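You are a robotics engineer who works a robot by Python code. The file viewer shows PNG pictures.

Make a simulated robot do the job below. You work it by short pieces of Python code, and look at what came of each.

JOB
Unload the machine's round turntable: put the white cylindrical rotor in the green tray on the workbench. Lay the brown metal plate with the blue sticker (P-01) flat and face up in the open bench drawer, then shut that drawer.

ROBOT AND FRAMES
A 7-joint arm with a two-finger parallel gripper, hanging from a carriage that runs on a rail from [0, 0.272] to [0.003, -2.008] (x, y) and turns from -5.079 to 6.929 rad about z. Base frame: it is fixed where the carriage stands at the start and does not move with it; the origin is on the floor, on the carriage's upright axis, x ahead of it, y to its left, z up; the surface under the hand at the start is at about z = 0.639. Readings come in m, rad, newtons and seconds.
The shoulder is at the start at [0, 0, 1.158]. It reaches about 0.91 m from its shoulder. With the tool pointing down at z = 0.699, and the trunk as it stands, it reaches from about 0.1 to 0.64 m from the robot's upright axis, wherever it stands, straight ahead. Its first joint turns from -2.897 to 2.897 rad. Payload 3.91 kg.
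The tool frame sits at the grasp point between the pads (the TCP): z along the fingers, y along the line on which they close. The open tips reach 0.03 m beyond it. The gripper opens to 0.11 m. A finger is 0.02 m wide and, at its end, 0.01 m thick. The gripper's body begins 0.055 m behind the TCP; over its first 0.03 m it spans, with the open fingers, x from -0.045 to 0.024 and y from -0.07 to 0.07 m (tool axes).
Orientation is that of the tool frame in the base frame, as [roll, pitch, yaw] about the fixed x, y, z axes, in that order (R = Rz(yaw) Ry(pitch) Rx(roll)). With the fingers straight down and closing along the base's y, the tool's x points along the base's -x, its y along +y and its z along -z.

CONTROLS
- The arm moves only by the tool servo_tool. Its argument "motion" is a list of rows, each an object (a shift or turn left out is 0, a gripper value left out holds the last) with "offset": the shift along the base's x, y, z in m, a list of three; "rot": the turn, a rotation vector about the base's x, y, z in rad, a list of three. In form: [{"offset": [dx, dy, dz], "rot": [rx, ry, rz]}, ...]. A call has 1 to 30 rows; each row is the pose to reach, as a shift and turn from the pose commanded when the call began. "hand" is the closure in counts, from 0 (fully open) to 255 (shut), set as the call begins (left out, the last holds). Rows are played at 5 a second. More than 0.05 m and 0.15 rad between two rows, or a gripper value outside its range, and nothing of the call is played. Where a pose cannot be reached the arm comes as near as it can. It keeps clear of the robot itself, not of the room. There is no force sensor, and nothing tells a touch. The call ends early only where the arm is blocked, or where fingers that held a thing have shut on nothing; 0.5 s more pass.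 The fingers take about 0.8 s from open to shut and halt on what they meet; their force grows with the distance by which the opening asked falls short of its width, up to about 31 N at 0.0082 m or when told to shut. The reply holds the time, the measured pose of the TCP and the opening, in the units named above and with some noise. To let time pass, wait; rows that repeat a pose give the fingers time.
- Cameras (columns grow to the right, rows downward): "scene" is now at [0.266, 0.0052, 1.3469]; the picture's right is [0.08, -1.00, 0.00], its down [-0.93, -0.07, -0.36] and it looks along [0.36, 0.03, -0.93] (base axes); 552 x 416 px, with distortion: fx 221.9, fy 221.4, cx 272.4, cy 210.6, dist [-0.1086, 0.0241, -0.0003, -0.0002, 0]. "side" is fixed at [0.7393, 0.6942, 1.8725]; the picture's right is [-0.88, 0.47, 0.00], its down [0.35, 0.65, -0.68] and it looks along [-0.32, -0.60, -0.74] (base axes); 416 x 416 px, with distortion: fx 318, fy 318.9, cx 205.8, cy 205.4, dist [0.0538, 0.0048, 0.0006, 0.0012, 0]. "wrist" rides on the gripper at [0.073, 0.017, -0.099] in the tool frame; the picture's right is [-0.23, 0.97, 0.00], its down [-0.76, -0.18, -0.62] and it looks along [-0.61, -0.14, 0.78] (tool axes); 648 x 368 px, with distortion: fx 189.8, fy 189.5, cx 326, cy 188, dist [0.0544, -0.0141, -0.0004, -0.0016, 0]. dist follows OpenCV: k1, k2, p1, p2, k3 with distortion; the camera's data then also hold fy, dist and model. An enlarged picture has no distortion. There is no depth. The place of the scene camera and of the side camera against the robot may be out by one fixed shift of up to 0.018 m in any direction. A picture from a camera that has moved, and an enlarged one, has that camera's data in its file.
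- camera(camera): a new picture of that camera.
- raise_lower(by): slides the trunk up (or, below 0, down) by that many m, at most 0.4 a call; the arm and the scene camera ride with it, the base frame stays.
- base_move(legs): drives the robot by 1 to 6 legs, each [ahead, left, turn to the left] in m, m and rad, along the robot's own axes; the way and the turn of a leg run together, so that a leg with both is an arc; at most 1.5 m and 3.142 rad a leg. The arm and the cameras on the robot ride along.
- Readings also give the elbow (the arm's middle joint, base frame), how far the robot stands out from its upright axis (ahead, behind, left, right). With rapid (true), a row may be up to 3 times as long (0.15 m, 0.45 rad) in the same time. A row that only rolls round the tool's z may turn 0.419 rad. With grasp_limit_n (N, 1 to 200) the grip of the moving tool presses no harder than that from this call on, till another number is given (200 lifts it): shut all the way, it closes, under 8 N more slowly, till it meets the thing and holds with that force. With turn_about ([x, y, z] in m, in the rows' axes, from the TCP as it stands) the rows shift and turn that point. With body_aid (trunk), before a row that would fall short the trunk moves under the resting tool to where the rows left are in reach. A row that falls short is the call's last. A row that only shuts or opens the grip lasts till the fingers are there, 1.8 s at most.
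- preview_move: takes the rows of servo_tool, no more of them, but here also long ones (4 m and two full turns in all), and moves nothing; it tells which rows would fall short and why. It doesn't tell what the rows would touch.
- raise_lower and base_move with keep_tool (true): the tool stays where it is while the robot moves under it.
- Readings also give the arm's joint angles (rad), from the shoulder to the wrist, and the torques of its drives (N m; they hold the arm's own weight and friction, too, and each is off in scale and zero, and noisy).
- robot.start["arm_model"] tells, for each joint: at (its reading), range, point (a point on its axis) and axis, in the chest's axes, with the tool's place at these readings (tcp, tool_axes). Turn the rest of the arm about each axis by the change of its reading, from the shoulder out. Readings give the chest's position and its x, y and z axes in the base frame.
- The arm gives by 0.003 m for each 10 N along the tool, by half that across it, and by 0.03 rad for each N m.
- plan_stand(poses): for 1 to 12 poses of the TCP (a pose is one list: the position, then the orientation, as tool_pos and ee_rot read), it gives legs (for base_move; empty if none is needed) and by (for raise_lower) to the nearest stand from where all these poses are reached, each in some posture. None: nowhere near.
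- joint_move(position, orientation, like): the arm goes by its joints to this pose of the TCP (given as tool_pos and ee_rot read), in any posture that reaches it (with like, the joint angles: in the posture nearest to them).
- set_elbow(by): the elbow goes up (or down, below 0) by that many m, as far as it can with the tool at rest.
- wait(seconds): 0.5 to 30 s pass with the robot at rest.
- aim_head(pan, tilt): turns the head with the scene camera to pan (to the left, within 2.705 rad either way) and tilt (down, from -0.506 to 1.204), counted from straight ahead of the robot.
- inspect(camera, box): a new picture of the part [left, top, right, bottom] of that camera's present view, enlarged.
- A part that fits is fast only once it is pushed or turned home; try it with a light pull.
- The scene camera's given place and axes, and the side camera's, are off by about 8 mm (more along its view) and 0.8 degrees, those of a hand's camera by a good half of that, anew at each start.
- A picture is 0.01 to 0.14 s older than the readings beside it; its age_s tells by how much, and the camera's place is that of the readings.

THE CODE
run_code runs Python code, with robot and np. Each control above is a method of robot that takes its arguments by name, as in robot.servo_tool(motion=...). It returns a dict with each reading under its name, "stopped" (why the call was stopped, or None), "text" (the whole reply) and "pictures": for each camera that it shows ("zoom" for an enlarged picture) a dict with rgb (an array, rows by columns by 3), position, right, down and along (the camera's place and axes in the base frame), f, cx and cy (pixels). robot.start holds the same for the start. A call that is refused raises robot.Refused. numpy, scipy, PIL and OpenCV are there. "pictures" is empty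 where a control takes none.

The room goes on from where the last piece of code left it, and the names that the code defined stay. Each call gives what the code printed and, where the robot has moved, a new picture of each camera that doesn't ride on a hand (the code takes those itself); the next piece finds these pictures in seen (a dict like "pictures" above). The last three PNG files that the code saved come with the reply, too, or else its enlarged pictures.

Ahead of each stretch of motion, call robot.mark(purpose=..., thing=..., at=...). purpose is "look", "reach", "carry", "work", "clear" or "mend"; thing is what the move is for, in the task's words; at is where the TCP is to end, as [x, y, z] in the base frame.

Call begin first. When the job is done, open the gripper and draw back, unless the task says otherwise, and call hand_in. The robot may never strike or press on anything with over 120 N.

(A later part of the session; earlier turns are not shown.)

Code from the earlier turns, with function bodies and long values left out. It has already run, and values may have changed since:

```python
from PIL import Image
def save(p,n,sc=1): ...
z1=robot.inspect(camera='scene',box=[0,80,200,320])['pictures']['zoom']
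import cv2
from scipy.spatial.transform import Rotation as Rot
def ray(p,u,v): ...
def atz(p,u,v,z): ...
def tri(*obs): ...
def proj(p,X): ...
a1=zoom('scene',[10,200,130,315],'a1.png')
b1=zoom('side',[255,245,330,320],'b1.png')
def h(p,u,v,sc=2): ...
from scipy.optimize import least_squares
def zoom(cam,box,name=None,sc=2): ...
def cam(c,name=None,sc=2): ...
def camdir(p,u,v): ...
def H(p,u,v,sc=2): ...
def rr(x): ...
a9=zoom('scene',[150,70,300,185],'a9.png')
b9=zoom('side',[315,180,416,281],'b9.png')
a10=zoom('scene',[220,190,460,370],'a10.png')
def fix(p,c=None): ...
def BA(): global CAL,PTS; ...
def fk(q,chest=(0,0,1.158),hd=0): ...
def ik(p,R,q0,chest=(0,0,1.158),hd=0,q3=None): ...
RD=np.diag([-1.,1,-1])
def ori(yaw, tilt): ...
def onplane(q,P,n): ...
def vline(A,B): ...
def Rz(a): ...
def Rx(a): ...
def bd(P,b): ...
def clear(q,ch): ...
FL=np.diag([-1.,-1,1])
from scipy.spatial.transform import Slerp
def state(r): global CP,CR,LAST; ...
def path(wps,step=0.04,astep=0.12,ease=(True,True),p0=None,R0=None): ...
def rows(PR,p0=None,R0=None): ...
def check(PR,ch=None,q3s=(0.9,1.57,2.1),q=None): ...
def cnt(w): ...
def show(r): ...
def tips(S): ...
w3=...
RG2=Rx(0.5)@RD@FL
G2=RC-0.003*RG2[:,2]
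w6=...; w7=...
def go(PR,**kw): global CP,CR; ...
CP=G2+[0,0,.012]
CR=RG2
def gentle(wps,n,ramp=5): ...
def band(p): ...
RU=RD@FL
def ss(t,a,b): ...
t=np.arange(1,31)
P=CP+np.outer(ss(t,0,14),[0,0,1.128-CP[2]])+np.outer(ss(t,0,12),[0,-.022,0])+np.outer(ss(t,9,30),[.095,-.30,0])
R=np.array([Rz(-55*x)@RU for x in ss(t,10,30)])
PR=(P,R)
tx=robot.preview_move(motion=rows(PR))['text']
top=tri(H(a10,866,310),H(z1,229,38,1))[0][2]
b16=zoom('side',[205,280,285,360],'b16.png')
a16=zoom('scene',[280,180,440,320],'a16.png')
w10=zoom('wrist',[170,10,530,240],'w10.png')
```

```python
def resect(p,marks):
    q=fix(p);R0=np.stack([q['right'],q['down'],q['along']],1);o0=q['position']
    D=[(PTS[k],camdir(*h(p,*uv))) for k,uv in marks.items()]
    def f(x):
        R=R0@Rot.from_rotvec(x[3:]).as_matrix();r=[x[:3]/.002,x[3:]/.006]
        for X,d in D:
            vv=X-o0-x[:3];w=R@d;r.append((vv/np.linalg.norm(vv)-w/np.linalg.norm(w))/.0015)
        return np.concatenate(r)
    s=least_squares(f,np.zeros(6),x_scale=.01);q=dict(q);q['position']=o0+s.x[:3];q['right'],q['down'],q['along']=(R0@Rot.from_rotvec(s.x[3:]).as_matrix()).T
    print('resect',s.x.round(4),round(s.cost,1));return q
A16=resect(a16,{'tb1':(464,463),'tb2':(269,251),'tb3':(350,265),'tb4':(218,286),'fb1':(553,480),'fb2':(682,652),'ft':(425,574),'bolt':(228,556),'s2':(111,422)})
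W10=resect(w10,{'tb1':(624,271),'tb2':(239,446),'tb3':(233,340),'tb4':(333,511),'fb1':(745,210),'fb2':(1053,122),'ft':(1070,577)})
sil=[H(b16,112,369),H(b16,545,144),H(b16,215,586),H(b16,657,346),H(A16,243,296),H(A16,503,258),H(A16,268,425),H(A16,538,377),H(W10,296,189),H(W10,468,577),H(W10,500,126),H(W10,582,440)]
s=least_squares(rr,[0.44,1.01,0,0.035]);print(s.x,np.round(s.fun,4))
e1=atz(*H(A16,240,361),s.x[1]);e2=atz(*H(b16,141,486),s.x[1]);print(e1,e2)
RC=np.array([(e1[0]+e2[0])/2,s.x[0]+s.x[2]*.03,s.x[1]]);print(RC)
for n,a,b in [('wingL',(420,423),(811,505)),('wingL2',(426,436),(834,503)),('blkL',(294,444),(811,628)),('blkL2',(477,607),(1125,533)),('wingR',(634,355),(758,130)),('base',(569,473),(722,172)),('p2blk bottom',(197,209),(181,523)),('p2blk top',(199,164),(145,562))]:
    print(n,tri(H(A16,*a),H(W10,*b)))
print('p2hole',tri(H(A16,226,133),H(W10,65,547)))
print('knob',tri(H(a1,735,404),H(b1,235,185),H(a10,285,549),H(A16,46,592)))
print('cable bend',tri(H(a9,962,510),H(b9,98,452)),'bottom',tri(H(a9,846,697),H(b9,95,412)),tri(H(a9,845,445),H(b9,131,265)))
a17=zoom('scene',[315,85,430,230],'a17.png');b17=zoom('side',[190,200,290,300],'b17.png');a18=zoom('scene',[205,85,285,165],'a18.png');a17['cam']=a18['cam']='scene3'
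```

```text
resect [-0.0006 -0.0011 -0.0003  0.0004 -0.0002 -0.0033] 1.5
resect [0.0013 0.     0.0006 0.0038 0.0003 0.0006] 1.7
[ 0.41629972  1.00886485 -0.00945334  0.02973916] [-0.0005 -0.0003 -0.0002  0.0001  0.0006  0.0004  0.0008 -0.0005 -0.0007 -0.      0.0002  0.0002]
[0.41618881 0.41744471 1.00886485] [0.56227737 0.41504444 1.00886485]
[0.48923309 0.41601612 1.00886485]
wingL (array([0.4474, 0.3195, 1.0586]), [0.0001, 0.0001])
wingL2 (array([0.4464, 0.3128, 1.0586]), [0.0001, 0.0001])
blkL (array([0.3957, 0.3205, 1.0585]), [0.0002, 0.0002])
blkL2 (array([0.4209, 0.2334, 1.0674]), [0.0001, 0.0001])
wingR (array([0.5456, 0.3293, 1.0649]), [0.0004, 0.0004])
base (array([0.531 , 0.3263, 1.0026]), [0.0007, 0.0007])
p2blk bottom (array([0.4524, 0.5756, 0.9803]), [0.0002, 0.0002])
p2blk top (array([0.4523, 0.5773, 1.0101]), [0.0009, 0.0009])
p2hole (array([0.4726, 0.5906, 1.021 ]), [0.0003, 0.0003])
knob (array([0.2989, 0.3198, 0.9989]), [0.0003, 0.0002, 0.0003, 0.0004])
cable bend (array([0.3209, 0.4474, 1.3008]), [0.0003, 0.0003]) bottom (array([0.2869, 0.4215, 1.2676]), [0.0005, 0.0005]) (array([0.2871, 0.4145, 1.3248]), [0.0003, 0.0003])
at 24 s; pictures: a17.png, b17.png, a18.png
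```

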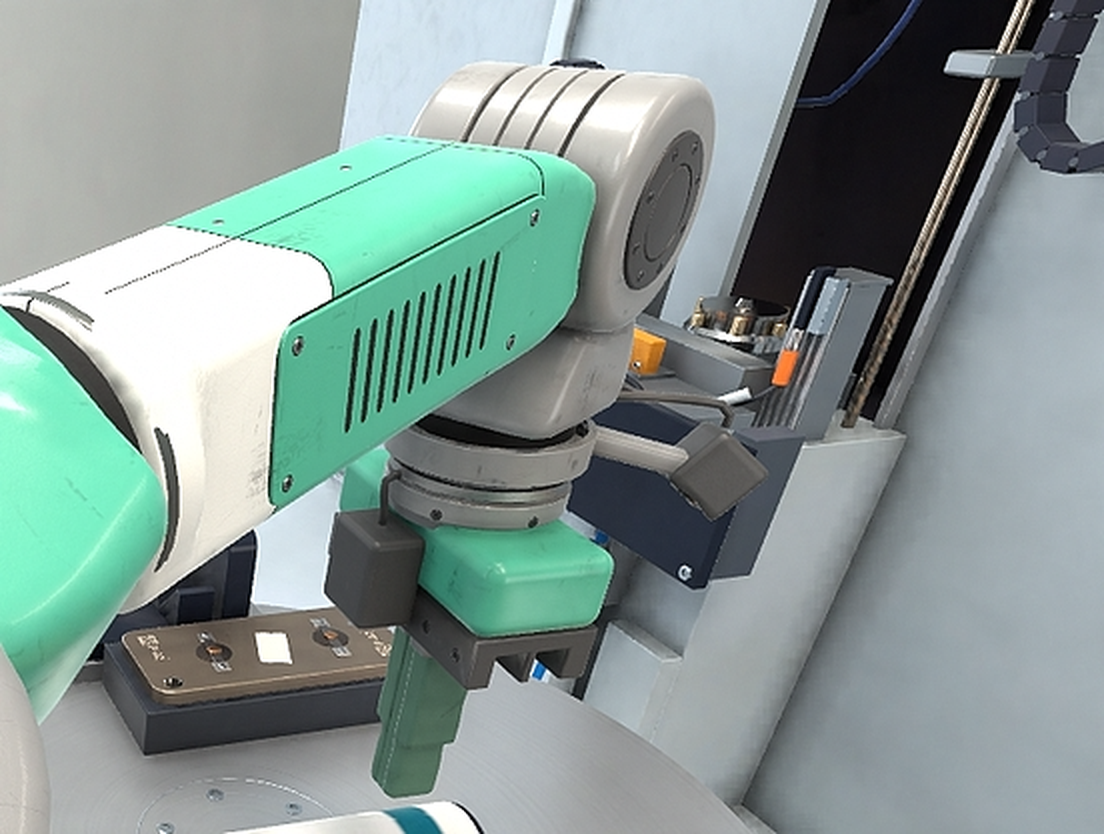

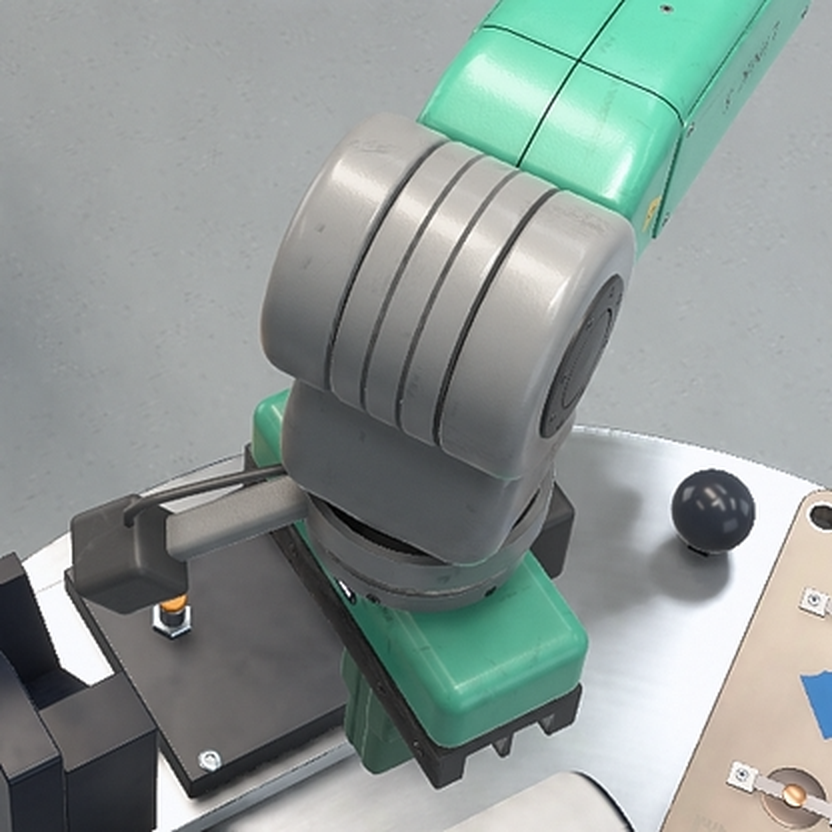

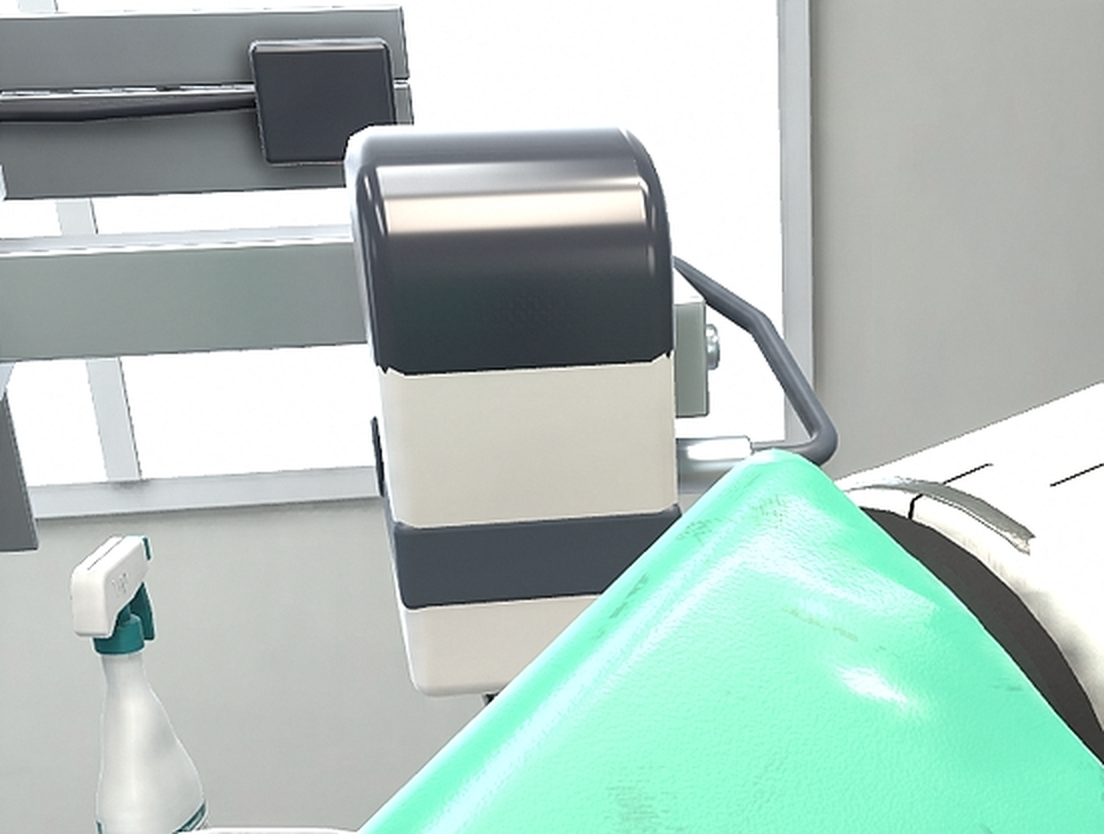

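```python
BOX={'sensor':([.236,.412,1.262],[.290,.468,1.37]),'lens':([.25,.428,1.25],[.275,.455,1.27]),'cable':([.286,.44,1.294],[.326,.55,1.33]),'column':([-.05,.46,.6],[.16,.6,2]),
'fixbase':([.368,.21,.97],[.62,.336,1.005]),'fixL':([.378,.225,.97],[.449,.323,1.071]),'fixR':([.544,.225,.97],[.612,.334,1.08]),'bench':([.498,-2,.77],[1.2,.2,.801]),'ctrl':([.72,-.40,.8],[.9,-.06,.95]),'divider':([.285,.5,.97],[.31,.72,1.053]),
'p2':([.45,.574,.97],[.64,.68,1.025]),'knob':([.284,.305,.97],[.314,.335,1.016]),'table':([.2,.19,.9],[.77,.77,.979]),'plate':([.21,.32,.97],[.395,.48,.992]),
'trayN':([.642,-1.007,.8],[.653,-.806,.84]),'trayF':([.839,-1.007,.8],[.85,-.806,.84]),'trayL':([.642,-.816,.8],[.85,-.806,.84]),'trayR':([.642,-1.007,.8],[.85,-.997,.84]),'greytray':([.70,-.75,.8],[.92,-.46,.85]),'redtray':([.7,-1.26,.8],[.93,-1.05,.85]),'bins':([.95,-1,.8],[1.2,-.45,.88])}
def grid(lo,hi,s=.008):
    g=np.stack(np.meshgrid(*[np.linspace(a,b,max(2,int((b-a)/s)+1)) for a,b in zip(lo,hi)]),-1).reshape(-1,3);return g
def cyl(c,a,r,l,n=9):
    a=np.array(a,float);b=np.cross(a,[0,1,0.01]);b/=np.linalg.norm(b);e=np.cross(a,b);th=np.linspace(0,2*np.pi,48,endpoint=False)
    return np.concatenate([c+s*a+r*(np.outer(np.cos(th),b)+np.outer(np.sin(th),e)) for s in np.linspace(-l/2,l/2,n)])
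def handpts(w):
    f=np.r_[grid([-.01,w/2,.01],[.01,w/2+.01,.03]),grid([-.011,w/2,-.055],[.011,w/2+.017,.01])]
    return {'fingers':np.r_[f,f*[1,-1,1]],'body':grid([-.024,-.07,-.095],[.024,.07,-.055]),'box':grid([-.045,-.018,-.1],[-.02,.018,-.055]),'flange':cyl(np.array([0,0,-.14]),[0,0,1],.042,.09),'cam':grid([.06,0,-.127],[.1,.038,-.088])}
PT=22;DO=.018
R0=ori(0,PT)@FL;G3=np.array([RC[0]+DO,RC[1]-.0002,1.014])
RC_t=R0.T@(RC-G3);RA_t=R0.T@[1,0,0];ROT=cyl(RC_t,RA_t,.03,.146,15)
def clear2(q,ch,w,held=None,skip=()):
    a,R,P,A=fk(q,ch);t=np.linspace(0,1,25)[:,None]
    parts={'upper':(P[1]+(P[3]-P[1])*t,.06),'elbow':(P[3][None],.07),'fore':(P[3]+(P[5]-P[3])*t,.05),'wrist':(P[5][None],.053)}
    for k,X in handpts(w).items(): parts[k]=(a+X@R.T,0)
    if held is not None: parts['held']=(a+held@R.T,0)
    return sorted((round(float(bd(X,b).min()-r),3),k,n) for k,(X,r) in parts.items() for n,b in BOX.items() if (k,n) not in skip)
def check2(PR,w,held=None,ch=None,q3s=(1.2,1.57,2.05),q=None,skip=(('held','table'),('fingers','table')),every=0):
    ch=LAST['chest position'] if ch is None else ch
    for q3 in q3s:
        qq=np.array(LAST['joint angles']) if q is None else np.array(q);o={};E=0
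        for i,(p,R) in enumerate(zip(*PR)):
            qq=qq.copy();qq[3]=max(qq[3],.4);qq,e=ik(p,R,qq,ch,q3=q3);E=max(E,e)
            c=clear2(qq,ch,w,held,skip)
            for d,k,n in c[:6]: o[(k,n)]=min(o.get((k,n),(9,0)),(d,i))
            if every and i%every==0: print('  ',i,p.round(3),qq.round(2),c[:2])
        print('q3',q3,'err',round(E,4),qq.round(2),sorted((v,k) for k,v in o.items())[:5])
    return qq
def att(psi,tau,rho): return ori(psi,tau)@FL@Rz(-rho)
def zrest(R,floor): return floor-(ROT@R.T)[:,2].min()
PA=path([([.499,.408,1.095],att(0,4,0))],step=.014,ease=(True,False))
PB=path([([.504,.4155,1.06],att(-.3,9,0)),(G3,att(-.5,PT,0))],step=.018,astep=.08,ease=(False,True),p0=PA[0][-1],R0=PA[1][-1])
PRa=(np.r_[PA[0],PB[0]],np.r_[PA[1],PB[1]]);print(PRa[0].round(3));qa=check2(PRa,.082)
print(robot.preview_move(motion=rows(PRa))['text'])
t=np.arange(1,31)
tau=PT+(82-PT)*ss(t,1,26);rho=85*ss(t,11,30)
R=np.array([att(-.5,a,b) for a,b in zip(tau,rho)])
z=np.maximum.accumulate([zrest(x,.979) for x in R])+.002*ss(t,0,3)+.025*ss(t,21,30)
P=np.c_[G3[0]+.01*ss(t,5,25),G3[1]+.025*ss(t,11,28),z];PRb=(P,R)
print(np.c_[tau,rho,z,z-[zrest(x,.979) for x in R],np.degrees(np.arcsin((R@RA_t)[:,2]))].round(3)[::2])
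qb=check2(PRb,.06,ROT,q=qa);check2(PRb,.06,ROT,q=qa,q3s=(1.7,),every=3)
print(robot.preview_move(motion=rows((np.r_[PRa[0],P[1::2]],np.r_[PRa[1],R[1::2]])))['text'])
```

```text
[[0.494 0.384 1.121]
 [0.495 0.391 1.114]
 [0.497 0.399 1.105]
 [0.499 0.408 1.095]
 [0.502 0.413 1.079]
 [0.504 0.415 1.062]
 [0.505 0.416 1.046]
 [0.506 0.416 1.031]
 [0.507 0.416 1.02 ]
 [0.507 0.416 1.014]]
q3 1.2 err 0.0 [-1.29  1.46  1.2   0.94  1.73  1.45  0.41] [((0.022, 8), ('fingers', 'fixbase')), ((0.025, 9), ('body', 'fixL')), ((0.033, 8), ('fingers', 'fixR')), ((0.035, 7), ('body', 'fixR')), ((0.041, 0), ('fingers', 'fixL'))]
q3 1.57 err 0.0 [-1.32  1.64  1.57  0.94  1.36  1.26  0.41] [((0.022, 8), ('fingers', 'fixbase')), ((0.025, 9), ('body', 'fixL')), ((0.033, 8), ('fingers', 'fixR')), ((0.035, 7), ('body', 'fixR')), ((0.038, 7), ('fore', 'sensor'))]
q3 2.05 err 0.0 [-1.26  1.87  2.05  0.94  0.85  1.05  0.53] [((0.022, 8), ('fingers', 'fixbase')), ((0.025, 9), ('body', 'fixL')), ((0.031, 8), ('fore', 'sensor')), ((0.033, 8), ('fingers', 'fixR')), ((0.035, 7), ('body', 'fixR'))]
every row is in reach
[[22.     0.     1.015  0.    -0.   ]
 [22.943  0.     1.018  0.002  0.943]
 [25.711  0.     1.022  0.002  3.711]
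 [30.131  0.     1.029  0.002  8.131]
 [35.925  0.     1.037  0.002 13.925]
 [42.729  0.     1.046  0.002 20.729]
 [50.116  2.303  1.055  0.002 28.079]
 [57.621  8.962  1.062  0.002 34.951]
 [64.773 19.255  1.066  0.002 39.211]
 [71.123 32.067  1.066  0.003 38.481]
 [76.271 46.01   1.066  0.01  32.456]
 [79.893 59.572  1.068  0.024 23.363]
 [81.763 71.284  1.076  0.044 13.932]
 [82.    79.878  1.084  0.064  6.271]
 [82.    84.42   1.09   0.076  2.128]]
q3 1.2 err 0.0 [-1.6   1.24  1.2   1.25  1.08  0.59 -0.57] [((0.018, 20), ('held', 'fixbase')), ((0.021, 0), ('held', 'plate')), ((0.024, 3), ('body', 'fixL')), ((0.026, 23), ('wrist', 'divider')), ((0.027, 22), ('body', 'plate'))]
q3 1.57 err 0.0 [-1.65  1.49  1.57  1.25  0.37  0.42 -0.17] [((0.018, 20), ('held', 'fixbase')), ((0.021, 0), ('held', 'plate')), ((0.023, 8), ('fore', 'sensor')), ((0.024, 3), ('body', 'fixL')), ((0.025, 10), ('fore', 'lens'))]
q3 2.05 err 0.0 [-1.57  1.8   2.05  1.25 -0.79  0.49  0.6 ] [((0.01, 9), ('fore', 'sensor')), ((0.016, 10), ('fore', 'lens')), ((0.018, 20), ('held', 'fixbase')), ((0.021, 0), ('held', 'plate')), ((0.024, 3), ('body', 'fixL'))]
   0 [0.507 0.416 1.015] [-1.31  1.71  1.7   0.93  1.23  1.2   0.43] [(0.021, 'held', 'plate'), (0.025, 'body', 'fixL')]
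   3 [0.507 0.416 1.019] [-1.34  1.71  1.7   0.97  1.21  1.16  0.43] [(0.022, 'held', 'plate'), (0.024, 'body', 'fixL')]
   6 [0.507 0.416 1.029] [-1.4   1.72  1.7   1.06  1.16  1.05  0.43] [(0.022, 'fore', 'sensor'), (0.024, 'body', 'fixL')]
   9 [0.509 0.416 1.042] [-1.49  1.73  1.7   1.16  1.09  0.88  0.46] [(0.018, 'fore', 'sensor'), (0.022, 'fore', 'lens')]
   12 [0.511 0.417 1.055] [-1.56  1.71  1.7   1.25  0.99  0.69  0.51] [(0.023, 'fore', 'lens'), (0.024, 'body', 'fixL')]
   15 [0.513 0.421 1.064] [-1.62  1.67  1.7   1.3   0.81  0.52  0.5 ] [(0.031, 'body', 'fixL'), (0.036, 'held', 'fixbase')]
   18 [0.515 0.427 1.066] [-1.64  1.61  1.7   1.3   0.52  0.41  0.5 ] [(0.021, 'held', 'fixbase'), (0.038, 'held', 'fixL')]
   21 [0.517 0.434 1.066] [-1.64  1.56  1.7   1.27  0.21  0.38  0.48] [(0.019, 'held', 'fixbase'), (0.029, 'body', 'plate')]
   24 [0.517 0.439 1.076] [-1.64  1.55  1.7   1.25  0.04  0.39  0.32] [(0.026, 'wrist', 'divider'), (0.029, 'fore', 'divider')]
   27 [0.517 0.441 1.088] [-1.64  1.57  1.7   1.25  0.03  0.4   0.11] [(0.032, 'held', 'fixR'), (0.032, 'wrist', 'divider')]
q3 1.7 err 0.0 [-1.64  1.58  1.7   1.25  0.03  0.4   0.07] [((0.018, 9), ('fore', 'sensor')), ((0.018, 20), ('held', 'fixbase')), ((0.021, 0), ('held', 'plate')), ((0.021, 10), ('fore', 'lens')), ((0.024, 3), ('body', 'fixL'))]
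every row is in reach
at 24 s; pictures: scene, side
```

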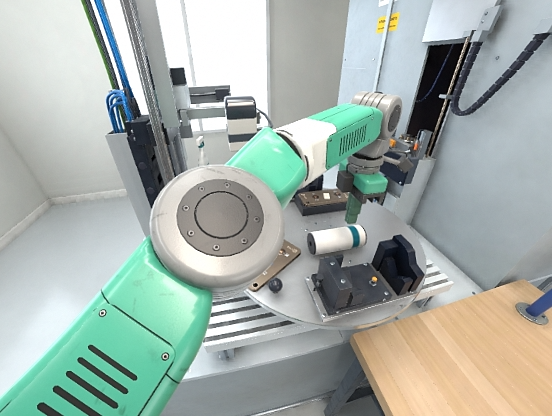

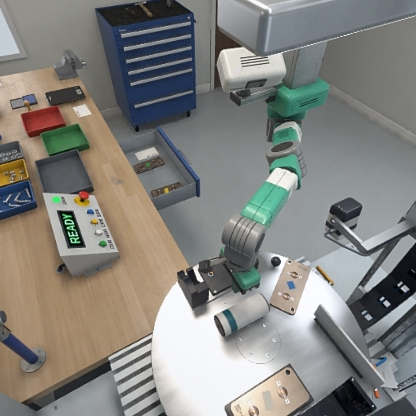

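```python
def appr(p0):
    PA=path([([.497,.385,1.112],att(0,10,0)),([.501,.409,1.09],att(0,17,0))],step=.022,astep=.08,ease=(True,False),p0=p0)
    PB=path([([.504,.4155,1.06],att(-.3,21,0)),(G3,att(-.5,PT,0))],step=.02,astep=.08,ease=(False,True),p0=PA[0][-1],R0=PA[1][-1])
    return (np.r_[PA[0],PB[0]],np.r_[PA[1],PB[1]])
ch=(0,-.121,1.16);p0=CP+[0,-.04,0]
PRa=appr(p0);print(PRa[0].round(3));qa=check2(PRa,.082,ch=ch)
t=np.arange(1,31)
tau=PT+(82-PT)*ss(t,0,26);rho=85*ss(t,11,30);psi=-.5+6*ss(t,1,12)
R=np.array([att(c,a,b) for a,b,c in zip(tau,rho,psi)])
z=np.maximum.accumulate([zrest(x,.979) for x in R])+.001*ss(t,0,3)+.028*ss(t,19,30)
P=np.c_[G3[0]+.01*ss(t,5,25),G3[1]+.028*ss(t,10,24),z];PRb=(P,R)
qb=check2(PRb,.06,ROT,q=qa,ch=ch)
print(robot.preview_move(motion=rows((np.r_[PRa[0],P[1::2]],np.r_[PRa[1],R[1::2]]),p0))['text'])
```

```text
[[0.493 0.349 1.124]
 [0.495 0.363 1.121]
 [0.496 0.38  1.114]
 [0.499 0.396 1.105]
 [0.501 0.409 1.09 ]
 [0.503 0.414 1.072]
 [0.505 0.416 1.054]
 [0.506 0.416 1.035]
 [0.507 0.416 1.021]
 [0.507 0.416 1.014]]
q3 1.2 err 0.0 [-1.18  1.53  1.2   0.61  1.69  1.43  0.61] [((0.022, 8), ('fingers', 'fixbase')), ((0.025, 9), ('body', 'fixL')), ((0.031, 3), ('fingers', 'fixR')), ((0.038, 8), ('body', 'fixR')), ((0.041, 0), ('fingers', 'fixL'))]
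q3 1.57 err 0.0 [-1.2   1.64  1.57  0.61  1.31  1.31  0.62] [((0.022, 8), ('fingers', 'fixbase')), ((0.025, 9), ('body', 'fixL')), ((0.031, 3), ('fingers', 'fixR')), ((0.038, 8), ('body', 'fixR')), ((0.041, 0), ('fingers', 'fixL'))]
q3 2.05 err 0.0 [-1.16  1.78  2.05  0.61  0.82  1.18  0.69] [((0.022, 8), ('fingers', 'fixbase')), ((0.025, 9), ('body', 'fixL')), ((0.031, 3), ('fingers', 'fixR')), ((0.038, 8), ('body', 'fixR')), ((0.041, 0), ('fingers', 'fixL'))]
q3 1.2 err 0.0 [-1.56  1.28  1.2   1.13  1.07  0.54 -0.57] [((0.019, 9), ('body', 'fixL')), ((0.021, 0), ('held', 'plate')), ((0.024, 27), ('held', 'fixR')), ((0.025, 19), ('held', 'fixbase')), ((0.03, 22), ('body', 'plate'))]
q3 1.57 err 0.0 [-1.6   1.5   1.57  1.13  0.36  0.39 -0.18] [((0.019, 9), ('body', 'fixL')), ((0.021, 0), ('held', 'plate')), ((0.024, 27), ('held', 'fixR')), ((0.025, 19), ('held', 'fixbase')), ((0.03, 22), ('body', 'plate'))]
q3 2.05 err 0.0 [-1.54  1.78  2.05  1.13 -0.78  0.45  0.55] [((0.019, 9), ('body', 'fixL')), ((0.021, 0), ('held', 'plate')), ((0.024, 27), ('held', 'fixR')), ((0.025, 19), ('held', 'fixbase')), ((0.026, 9), ('fore', 'sensor'))]
every row is in reach
at 24 s; pictures: scene, side
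```

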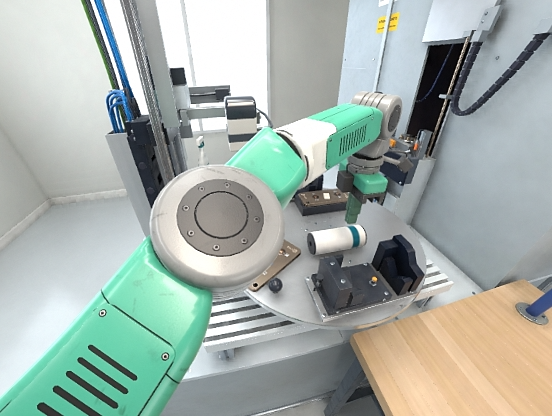

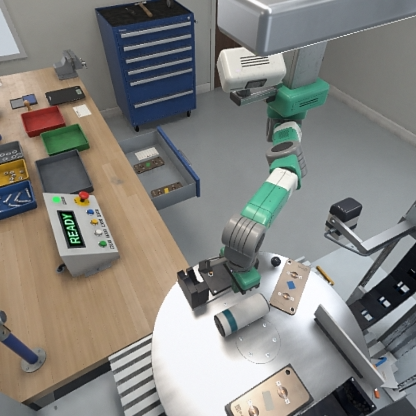

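```python
robot.mark(purpose='mend',thing='white cylindrical rotor',at=G3.tolist())
r=robot.base_move(legs=[[0,-0.04,0]]);state(r);show(r)
PRa=appr(CP)
tx=robot.preview_move(motion=rows(PRa))['text'];print(tx)
if tx.startswith('every'):
    r=go(PRa,hand=cnt(.082))
    if not r['stopped'] and np.linalg.norm(np.array(r['tool_pos'])-G3)<.003:
        r=go(([G3],[CR]),hand=255)
    w11=cam('wrist','w11.png');b18=zoom('side',[200,250,310,360],'b18.png')
```

```text
{'stopped': None, 'time': 24.9, 'tool_pos': [0.4918, 0.3409, 1.1234], 'ee_rot': [3.139, 0.004, -0.025], 'gripper_width': 0.0002, 'joint angles': [-0.99, 1.927, 1.984, 0.511, 1.044, 1.695, 0.548], 'joint torques': [1.94, 25.24, -2.89, -0.96, -0.26, 0.01, -0.37], 'elbow': [0.2158, 0.1456, 1.2667], 'chest position': [0.0008, -0.1215, 1.1608], 'robot x, y, heading': [0.0019, -0.1206, 0.003]}
every row is in reach
{'stopped': None, 'time': 27.4, 'tool_pos': [0.5069, 0.4154, 1.0161], 'ee_rot': [3.141, -0.384, -0.01], 'gripper_width': 0.0815, 'joint angles': [-1.185, 1.731, 1.868, 0.618, 1.005, 1.225, 0.653], 'joint torques': [2.02, 26.35, -4.71, -0.23, -0.54, -0.22, -0.34], 'elbow': [0.1647, 0.192, 1.2045], 'chest position': [0.0006, -0.1215, 1.1609], 'robot x, y, heading': [0.0019, -0.1208, 0.003]}
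err [-0.0003 -0.0004  0.0021] [-0.0005 -0.     -0.0015]
{'stopped': None, 'time': 28.4, 'tool_pos': [0.5076, 0.4151, 1.0165], 'ee_rot': [3.141, -0.384, -0.01], 'gripper_width': 0.0599, 'joint angles': [-1.183, 1.73, 1.868, 0.613, 1.005, 1.227, 0.656], 'joint torques': [2.27, 25.94, -4.34, -0.02, -0.54, -0.2, -0.38], 'elbow': [0.1647, 0.192, 1.2045], 'chest position': [0.0008, -0.1215, 1.1609], 'robot x, y, heading': [0.0019, -0.1208, 0.003]}
err [ 0.0004 -0.0007  0.0025] [-0.0005 -0.     -0.0015]
at 28 s; pictures: scene, side, w11.png, b18.png
```

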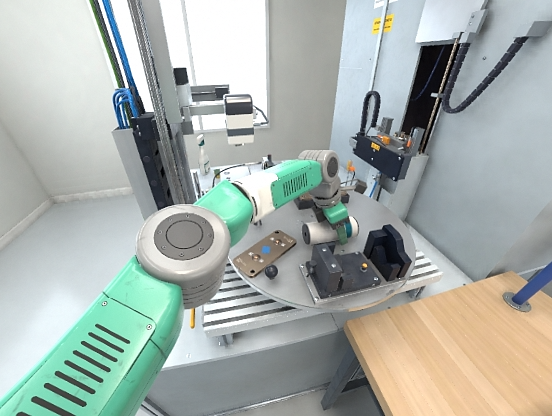

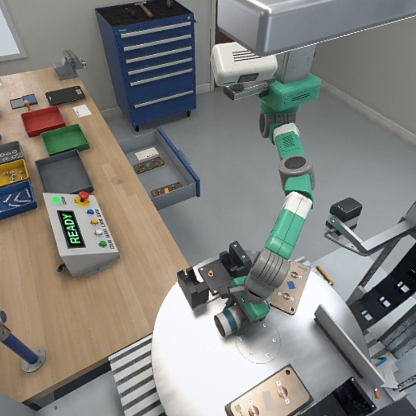

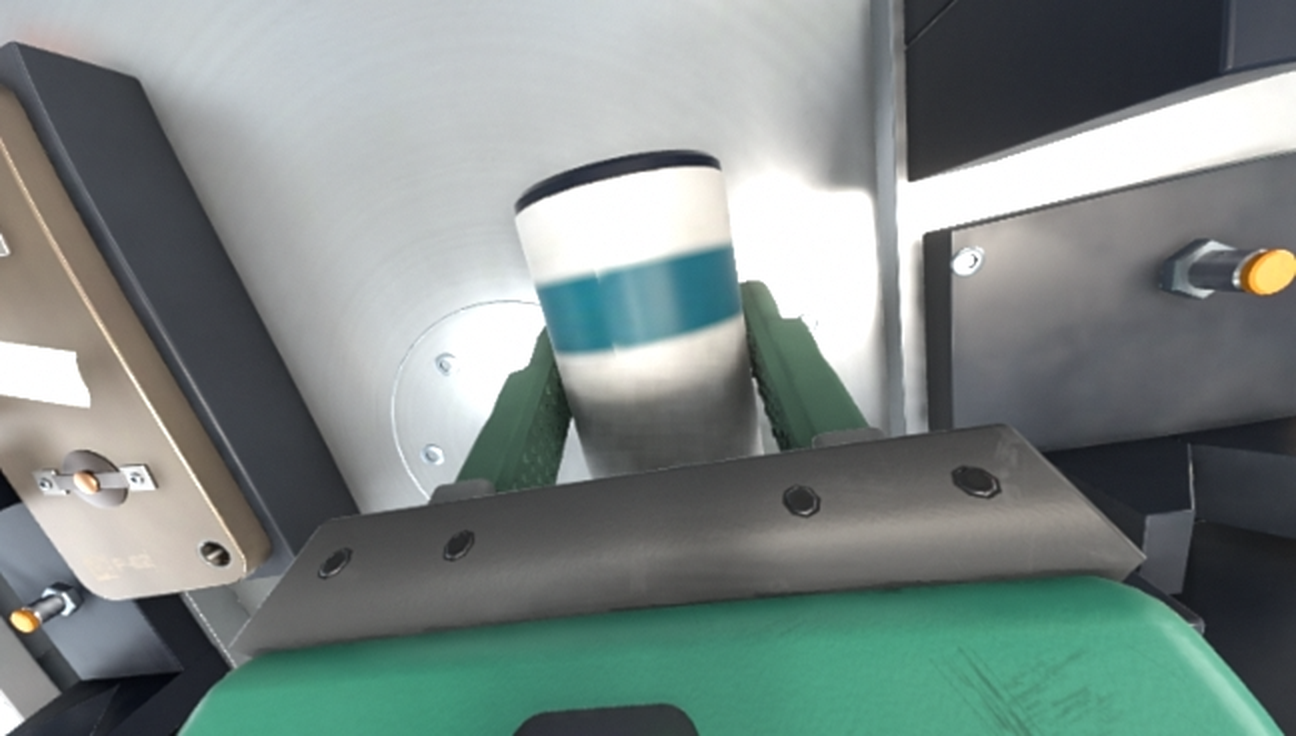

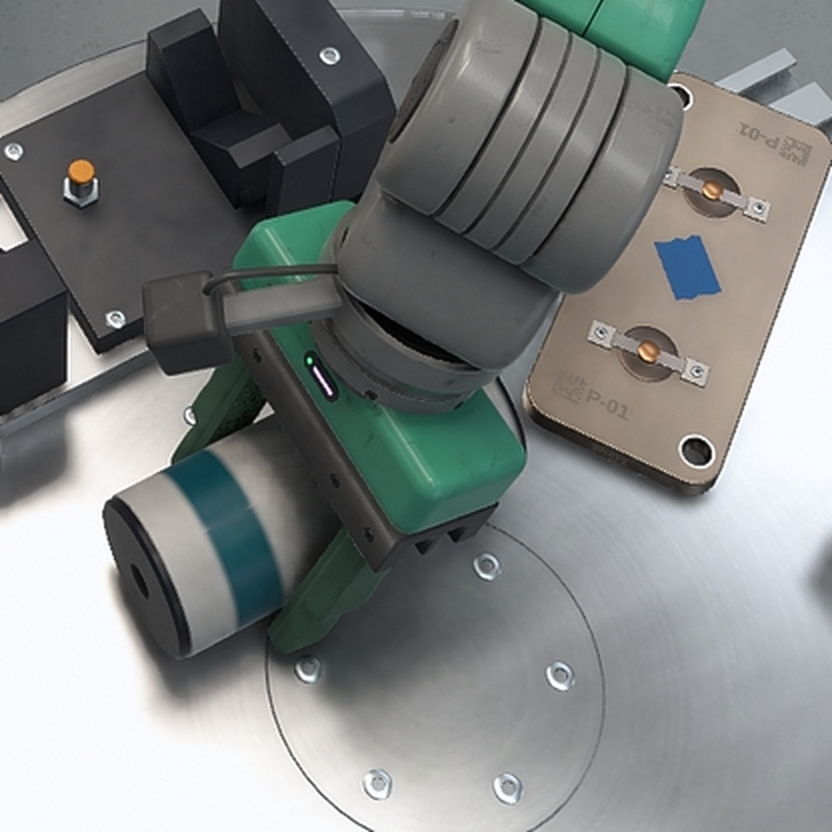

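```python
pm=np.array(LAST['tool_pos']);Rm=Rot.from_euler('xyz',LAST['ee_rot']).as_matrix()
RC_t=Rm.T@(RC-pm);RA_t=R0.T@[1,0,0];ROT=cyl(RC_t,RA_t,.03,.146,15);print(RC_t,RA_t)
t=np.arange(1,15)
tau=PT+(58-PT)*ss(t,0,14);rho=8*ss(t,7,14);psi=-.5+6*ss(t,1,11)
R=np.array([att(c,a,b) for a,b,c in zip(tau,rho,psi)])
z=np.array([zrest(x,.979) for x in R])-.002*(1-ss(t,0,4))
P=np.c_[G3[0]+.003*ss(t,5,14),G3[1]+.005*ss(t,8,14),z];PR=(P,R)
check2(PR,.06,ROT,q3s=(1.9,))
tx=robot.preview_move(motion=rows(PR))['text'];print(tx)
if tx.startswith('every'):
    robot.mark(purpose='carry',thing='white cylindrical rotor',at=[.755,-.906,.84])
    r=go(PR);w12=cam('wrist','w12.png');print(band(w11),band(w12));b19=zoom('side',[200,250,310,360],'b19.png');a19=zoom('scene',[260,160,400,280],'a19.png')
```

```text
[-0.01989733 -0.00073253  0.00019475] [0.92718385 0.         0.37460659]
q3 1.9 err 0.0 [-1.54  1.8   1.9   1.18  0.55  0.48  0.67] [((0.02, 6), ('body', 'fixL')), ((0.021, 0), ('held', 'plate')), ((0.025, 6), ('fore', 'sensor')), ((0.033, 0), ('fingers', 'fixbase')), ((0.033, 7), ('fore', 'lens'))]
every row is in reach
{'stopped': None, 'time': 31.7, 'tool_pos': [0.5081, 0.4201, 1.0628], 'ee_rot': [2.934, -0.991, 0.341], 'gripper_width': 0.0596, 'joint angles': [-1.574, 1.681, 1.696, 1.178, 0.922, 0.571, 0.468], 'joint torques': [3.54, 33.07, -17.84, 0.14, -2.12, -2.7, -0.55], 'elbow': [0.0363, 0.2361, 1.1909], 'chest position': [-0.0009, -0.1202, 1.1597], 'robot x, y, heading': [0.0019, -0.1208, 0.003]}
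err [-0.0021 -0.0007  0.0001] [ 0.0039  0.0077 -0.0046]
([271, 137, 46, 39, 1351], [293.9, 156.2]) ([274, 127, 96, 49, 3155], [322.1, 151.3])
at 32 s; pictures: scene, side, w12.png, b19.png, a19.png
```

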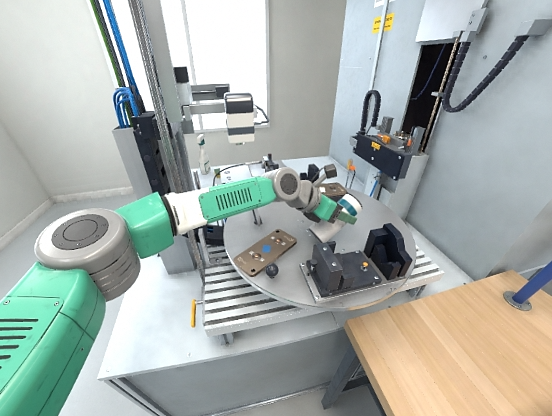

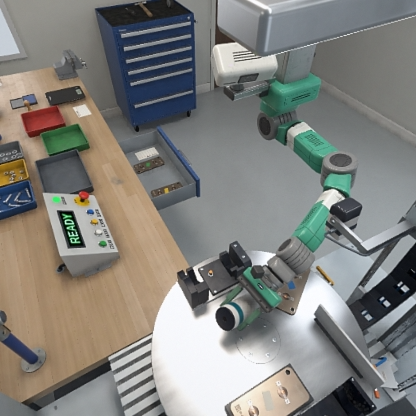

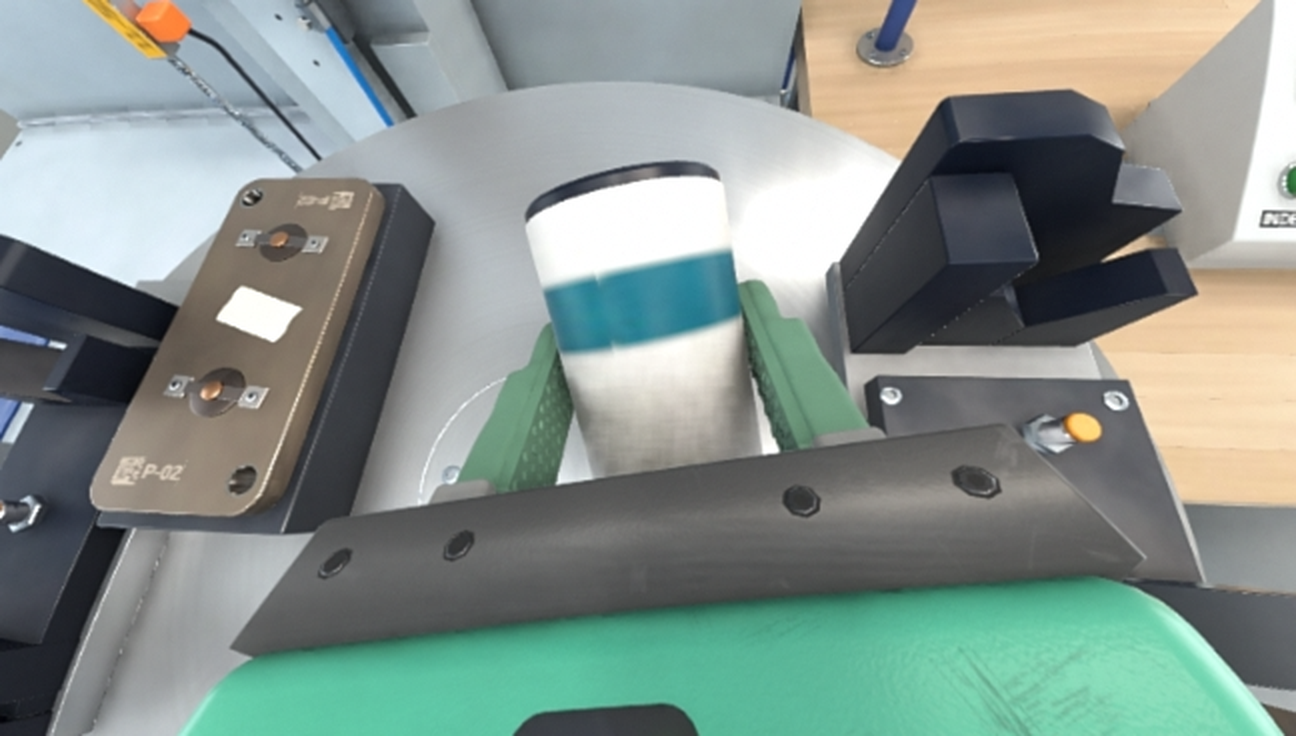

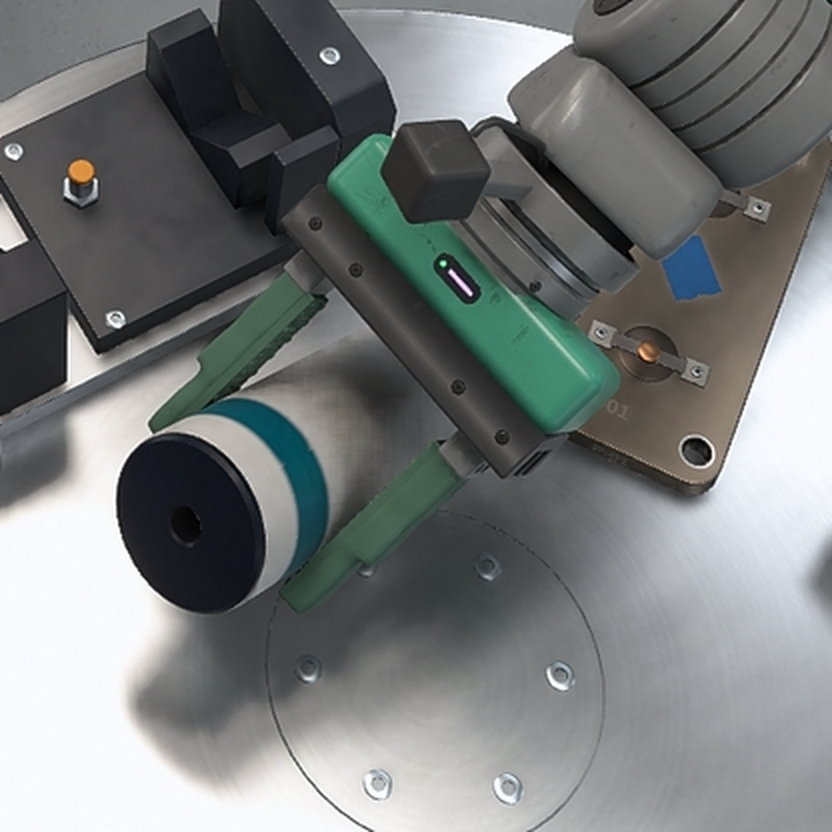

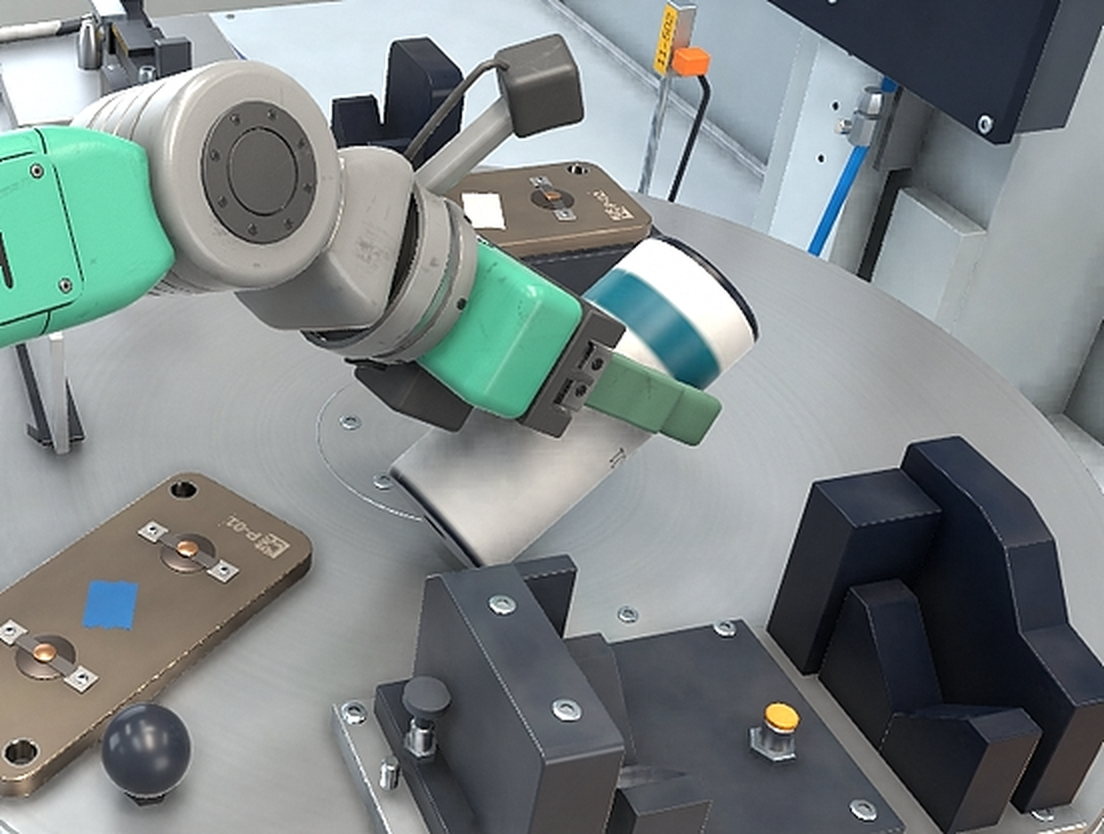

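```python
def meas(): return np.array(LAST['tool_pos']),Rot.from_euler('xyz',LAST['ee_rot']).as_matrix()
def fitrot(sil,ends):
    pm,Rm=meas()
    def m(x): return np.array([x[0],x[1],x[2]]),np.array([np.cos(x[3])*np.cos(x[4]),np.sin(x[4]),np.sin(x[3])*np.cos(x[4])])
    def f(x):
        c,a=m(x);c=pm+Rm@c;a=Rm@a;r=[x[1]*.5,.02*(x[0]-RC_t[0])]
        for s in sil:
            o,d=ray(*s);n=np.cross(d,a);n/=np.linalg.norm(n);r.append(abs((c-o)@n)-.0298)
        for s,sg in ends:
            o,d=ray(*s);vv=c+sg*.0735*a-o;r+=list(vv-d*(vv@d))
        return r
    s=least_squares(f,[*RC_t,.4,0]);print('fit',s.x[:3].round(4),np.degrees(s.x[3:]).round(1),np.abs(s.fun).max().round(4));return m(s.x)
RC_t,RA_t=fitrot([H(w12,527,222),H(w12,593,470),H(w12,719,182),H(w12,760,450)],[(H(b19,186,526),1)])
ROT=cyl(RC_t,RA_t,.0295,.143,15);pm,Rm=meas();print('end above table',pm[2]-zrest(Rm,.979))
t=np.arange(1,21)
tau=58+(84-58)*ss(t,0,13);rho=8+84*ss(t,0,20);psi=5.5-2*ss(t,5,20)
R=np.array([att(c,a,b) for a,b,c in zip(tau,rho,psi)])
zr=np.array([zrest(x,.979) for x in R]);z=np.maximum.accumulate(zr)+CP[2]-zrest(CR,.979)+.002*ss(t,0,4)+.028*ss(t,9,20)
P=np.c_[CP[0]+.005*ss(t,0,14),CP[1]+.023*ss(t,0,13),z];PR=(P,R)
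print(np.c_[tau,rho,z,z-zr,np.degrees(np.arcsin((R@RA_t)[:,2])),R[:,2,1]].round(3))
check2(PR,.06,ROT)
tx=robot.preview_move(motion=rows(PR))['text'];print(tx)
```

```text
fit [-0.0272  0.0001  0.0011] [24.8 -0. ] 0.0002
end above table -0.0026730581874276904
[[58.378  8.517  1.063 -0.003 33.004  0.126]
 [59.489 10.056  1.065 -0.002 33.866  0.15 ]
 [61.269 12.578  1.067 -0.001 35.13   0.191]
 [63.615 16.021  1.068 -0.001 36.538  0.247]
 [66.39  20.302  1.069 -0.001 37.753  0.318]
 [69.433 25.313  1.069 -0.001 38.395  0.4  ]
 [72.567 30.932  1.069 -0.    38.122  0.49 ]
 [75.61  37.021  1.069  0.002 36.719  0.583]
 [78.385 43.43   1.069  0.006 34.15   0.673]
 [80.731 50.     1.069  0.011 30.556  0.756]
 [82.511 56.57   1.071  0.019 26.182  0.827]
 [83.622 62.979  1.074  0.029 21.304  0.885]
 [84.    69.068  1.077  0.04  16.184  0.929]
 [84.    74.687  1.081  0.052 11.221  0.959]
 [84.    79.698  1.085  0.063  6.754  0.978]
 [84.    83.979  1.089  0.074  2.915  0.989]
 [84.    87.422  1.092  0.082 -0.186  0.994]
 [84.    89.944  1.094  0.083 -2.463  0.995]
 [84.    91.483  1.096  0.084 -3.854  0.994]
 [84.    92.     1.097  0.084 -4.322  0.994]]
q3 1.2 err 0.0 [-1.56  1.28  1.2   1.1   0.94  0.56 -0.57] [((0.019, 7), ('held', 'fixbase')), ((0.025, 10), ('body', 'plate')), ((0.026, 0), ('body', 'fixL')), ((0.026, 14), ('held', 'fixR')), ((0.028, 10), ('body', 'table'))]
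q3 1.57 err 0.0 [-1.6   1.49  1.57  1.1   0.24  0.44 -0.18] [((0.019, 7), ('held', 'fixbase')), ((0.025, 10), ('body', 'plate')), ((0.026, 0), ('body', 'fixL')), ((0.026, 14), ('held', 'fixR')), ((0.028, 10), ('body', 'table'))]
q3 2.05 err 0.0 [-1.53  1.77  2.05  1.1  -0.78  0.52  0.44] [((0.019, 7), ('held', 'fixbase')), ((0.025, 10), ('body', 'plate')), ((0.026, 0), ('body', 'fixL')), ((0.026, 14), ('held', 'fixR')), ((0.028, 10), ('body', 'table'))]
every row is in reach
at 32 s; pictures: scene, side
```

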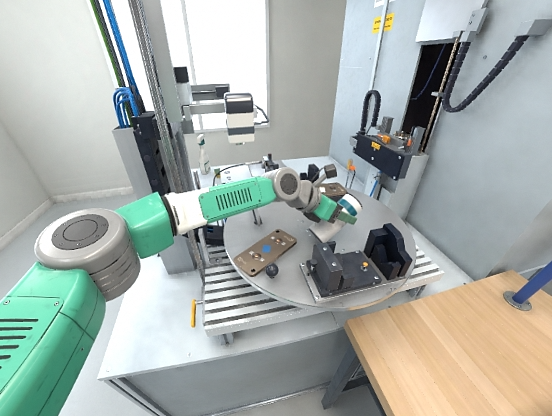

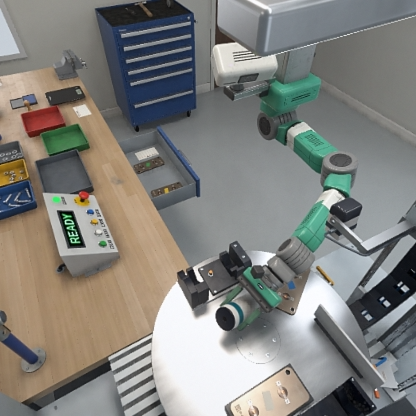

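```python
def tocam(p,S):
    q=dict(fix(p));pm,Rm=S;q['position']=Rm.T@(q['position']-pm)
    for k in('right','down','along'): q[k]=Rm.T@q[k]
    return q
WT=tocam(w12,meas());print(WT['position'])
def fitw(sil,seam,prior=None,quiet=False):
    def m(x): return np.array(x[:3]),np.array([np.cos(x[3])*np.cos(x[4]),np.sin(x[4]),np.sin(x[3])*np.cos(x[4])])
    def hit(c,a,uv):
        o,d=ray(*h(WT,*uv));oo=o-c;op=oo-a*(oo@a);dp=d-a*(d@a);A=dp@dp;B=op@dp;C=op@op-.0298**2
        tt=(-B-np.sqrt(max(B*B-A*C,0)))/A;return (oo+tt*d)@a
    def f(x):
        c,a=m(x);r=[x[1]*.1]
        for s in sil:
            o,d=ray(*h(WT,*s));n=np.cross(d,a);n/=np.linalg.norm(n);r.append(abs((c-o)@n)-.0298)
        if prior is None: r+=[hit(c,a,uv)-s0 for uv,s0 in zip(seam,SEAM)]
        else: r+=[x[0]-prior]
        return r
    s=least_squares(f,[-.02,0,0,.4,0]);c,a=m(s.x)
    print('fit',c.round(4),np.degrees(s.x[3:]).round(1),'res',np.abs(s.fun).max().round(4),'offset',round(-c[0]/a[0],4),'depth z',round(c[2]-c[0]*a[2]/a[0],4));return c,a,[hit(c,a,uv) for uv in seam]
_,_,SEAM=fitw([(516,215),(589,472),(721,172),(757,452)],[(582,187),(597,273),(612,350)],prior=-.0199);print(SEAM)
c,a,_=fitw([(527,222),(593,470),(719,182),(760,450)],[(584,196),(597,277),(612,349)])
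Image.fromarray(np.hstack([np.asarray(w['rgb'])[60:250,230:410] for w in(w11,w12)]).astype('uint8')).resize((1440,760),Image.LANCZOS).save('cmp.png')
```

```text
[ 0.07147363  0.01668856 -0.09435951]
fit [-0.0199 -0.0008  0.0021] [21.   0.8] res 0.0001 offset 0.0213 depth z 0.0098
[np.float64(0.06923800682635016), np.float64(0.05075572057963568), np.float64(0.03157608973334637)]
fit [-0.023   0.0001  0.0031] [24.9 -0.1] res 0.0002 offset 0.0253 depth z 0.0137
at 32 s; pictures: cmp.png
```

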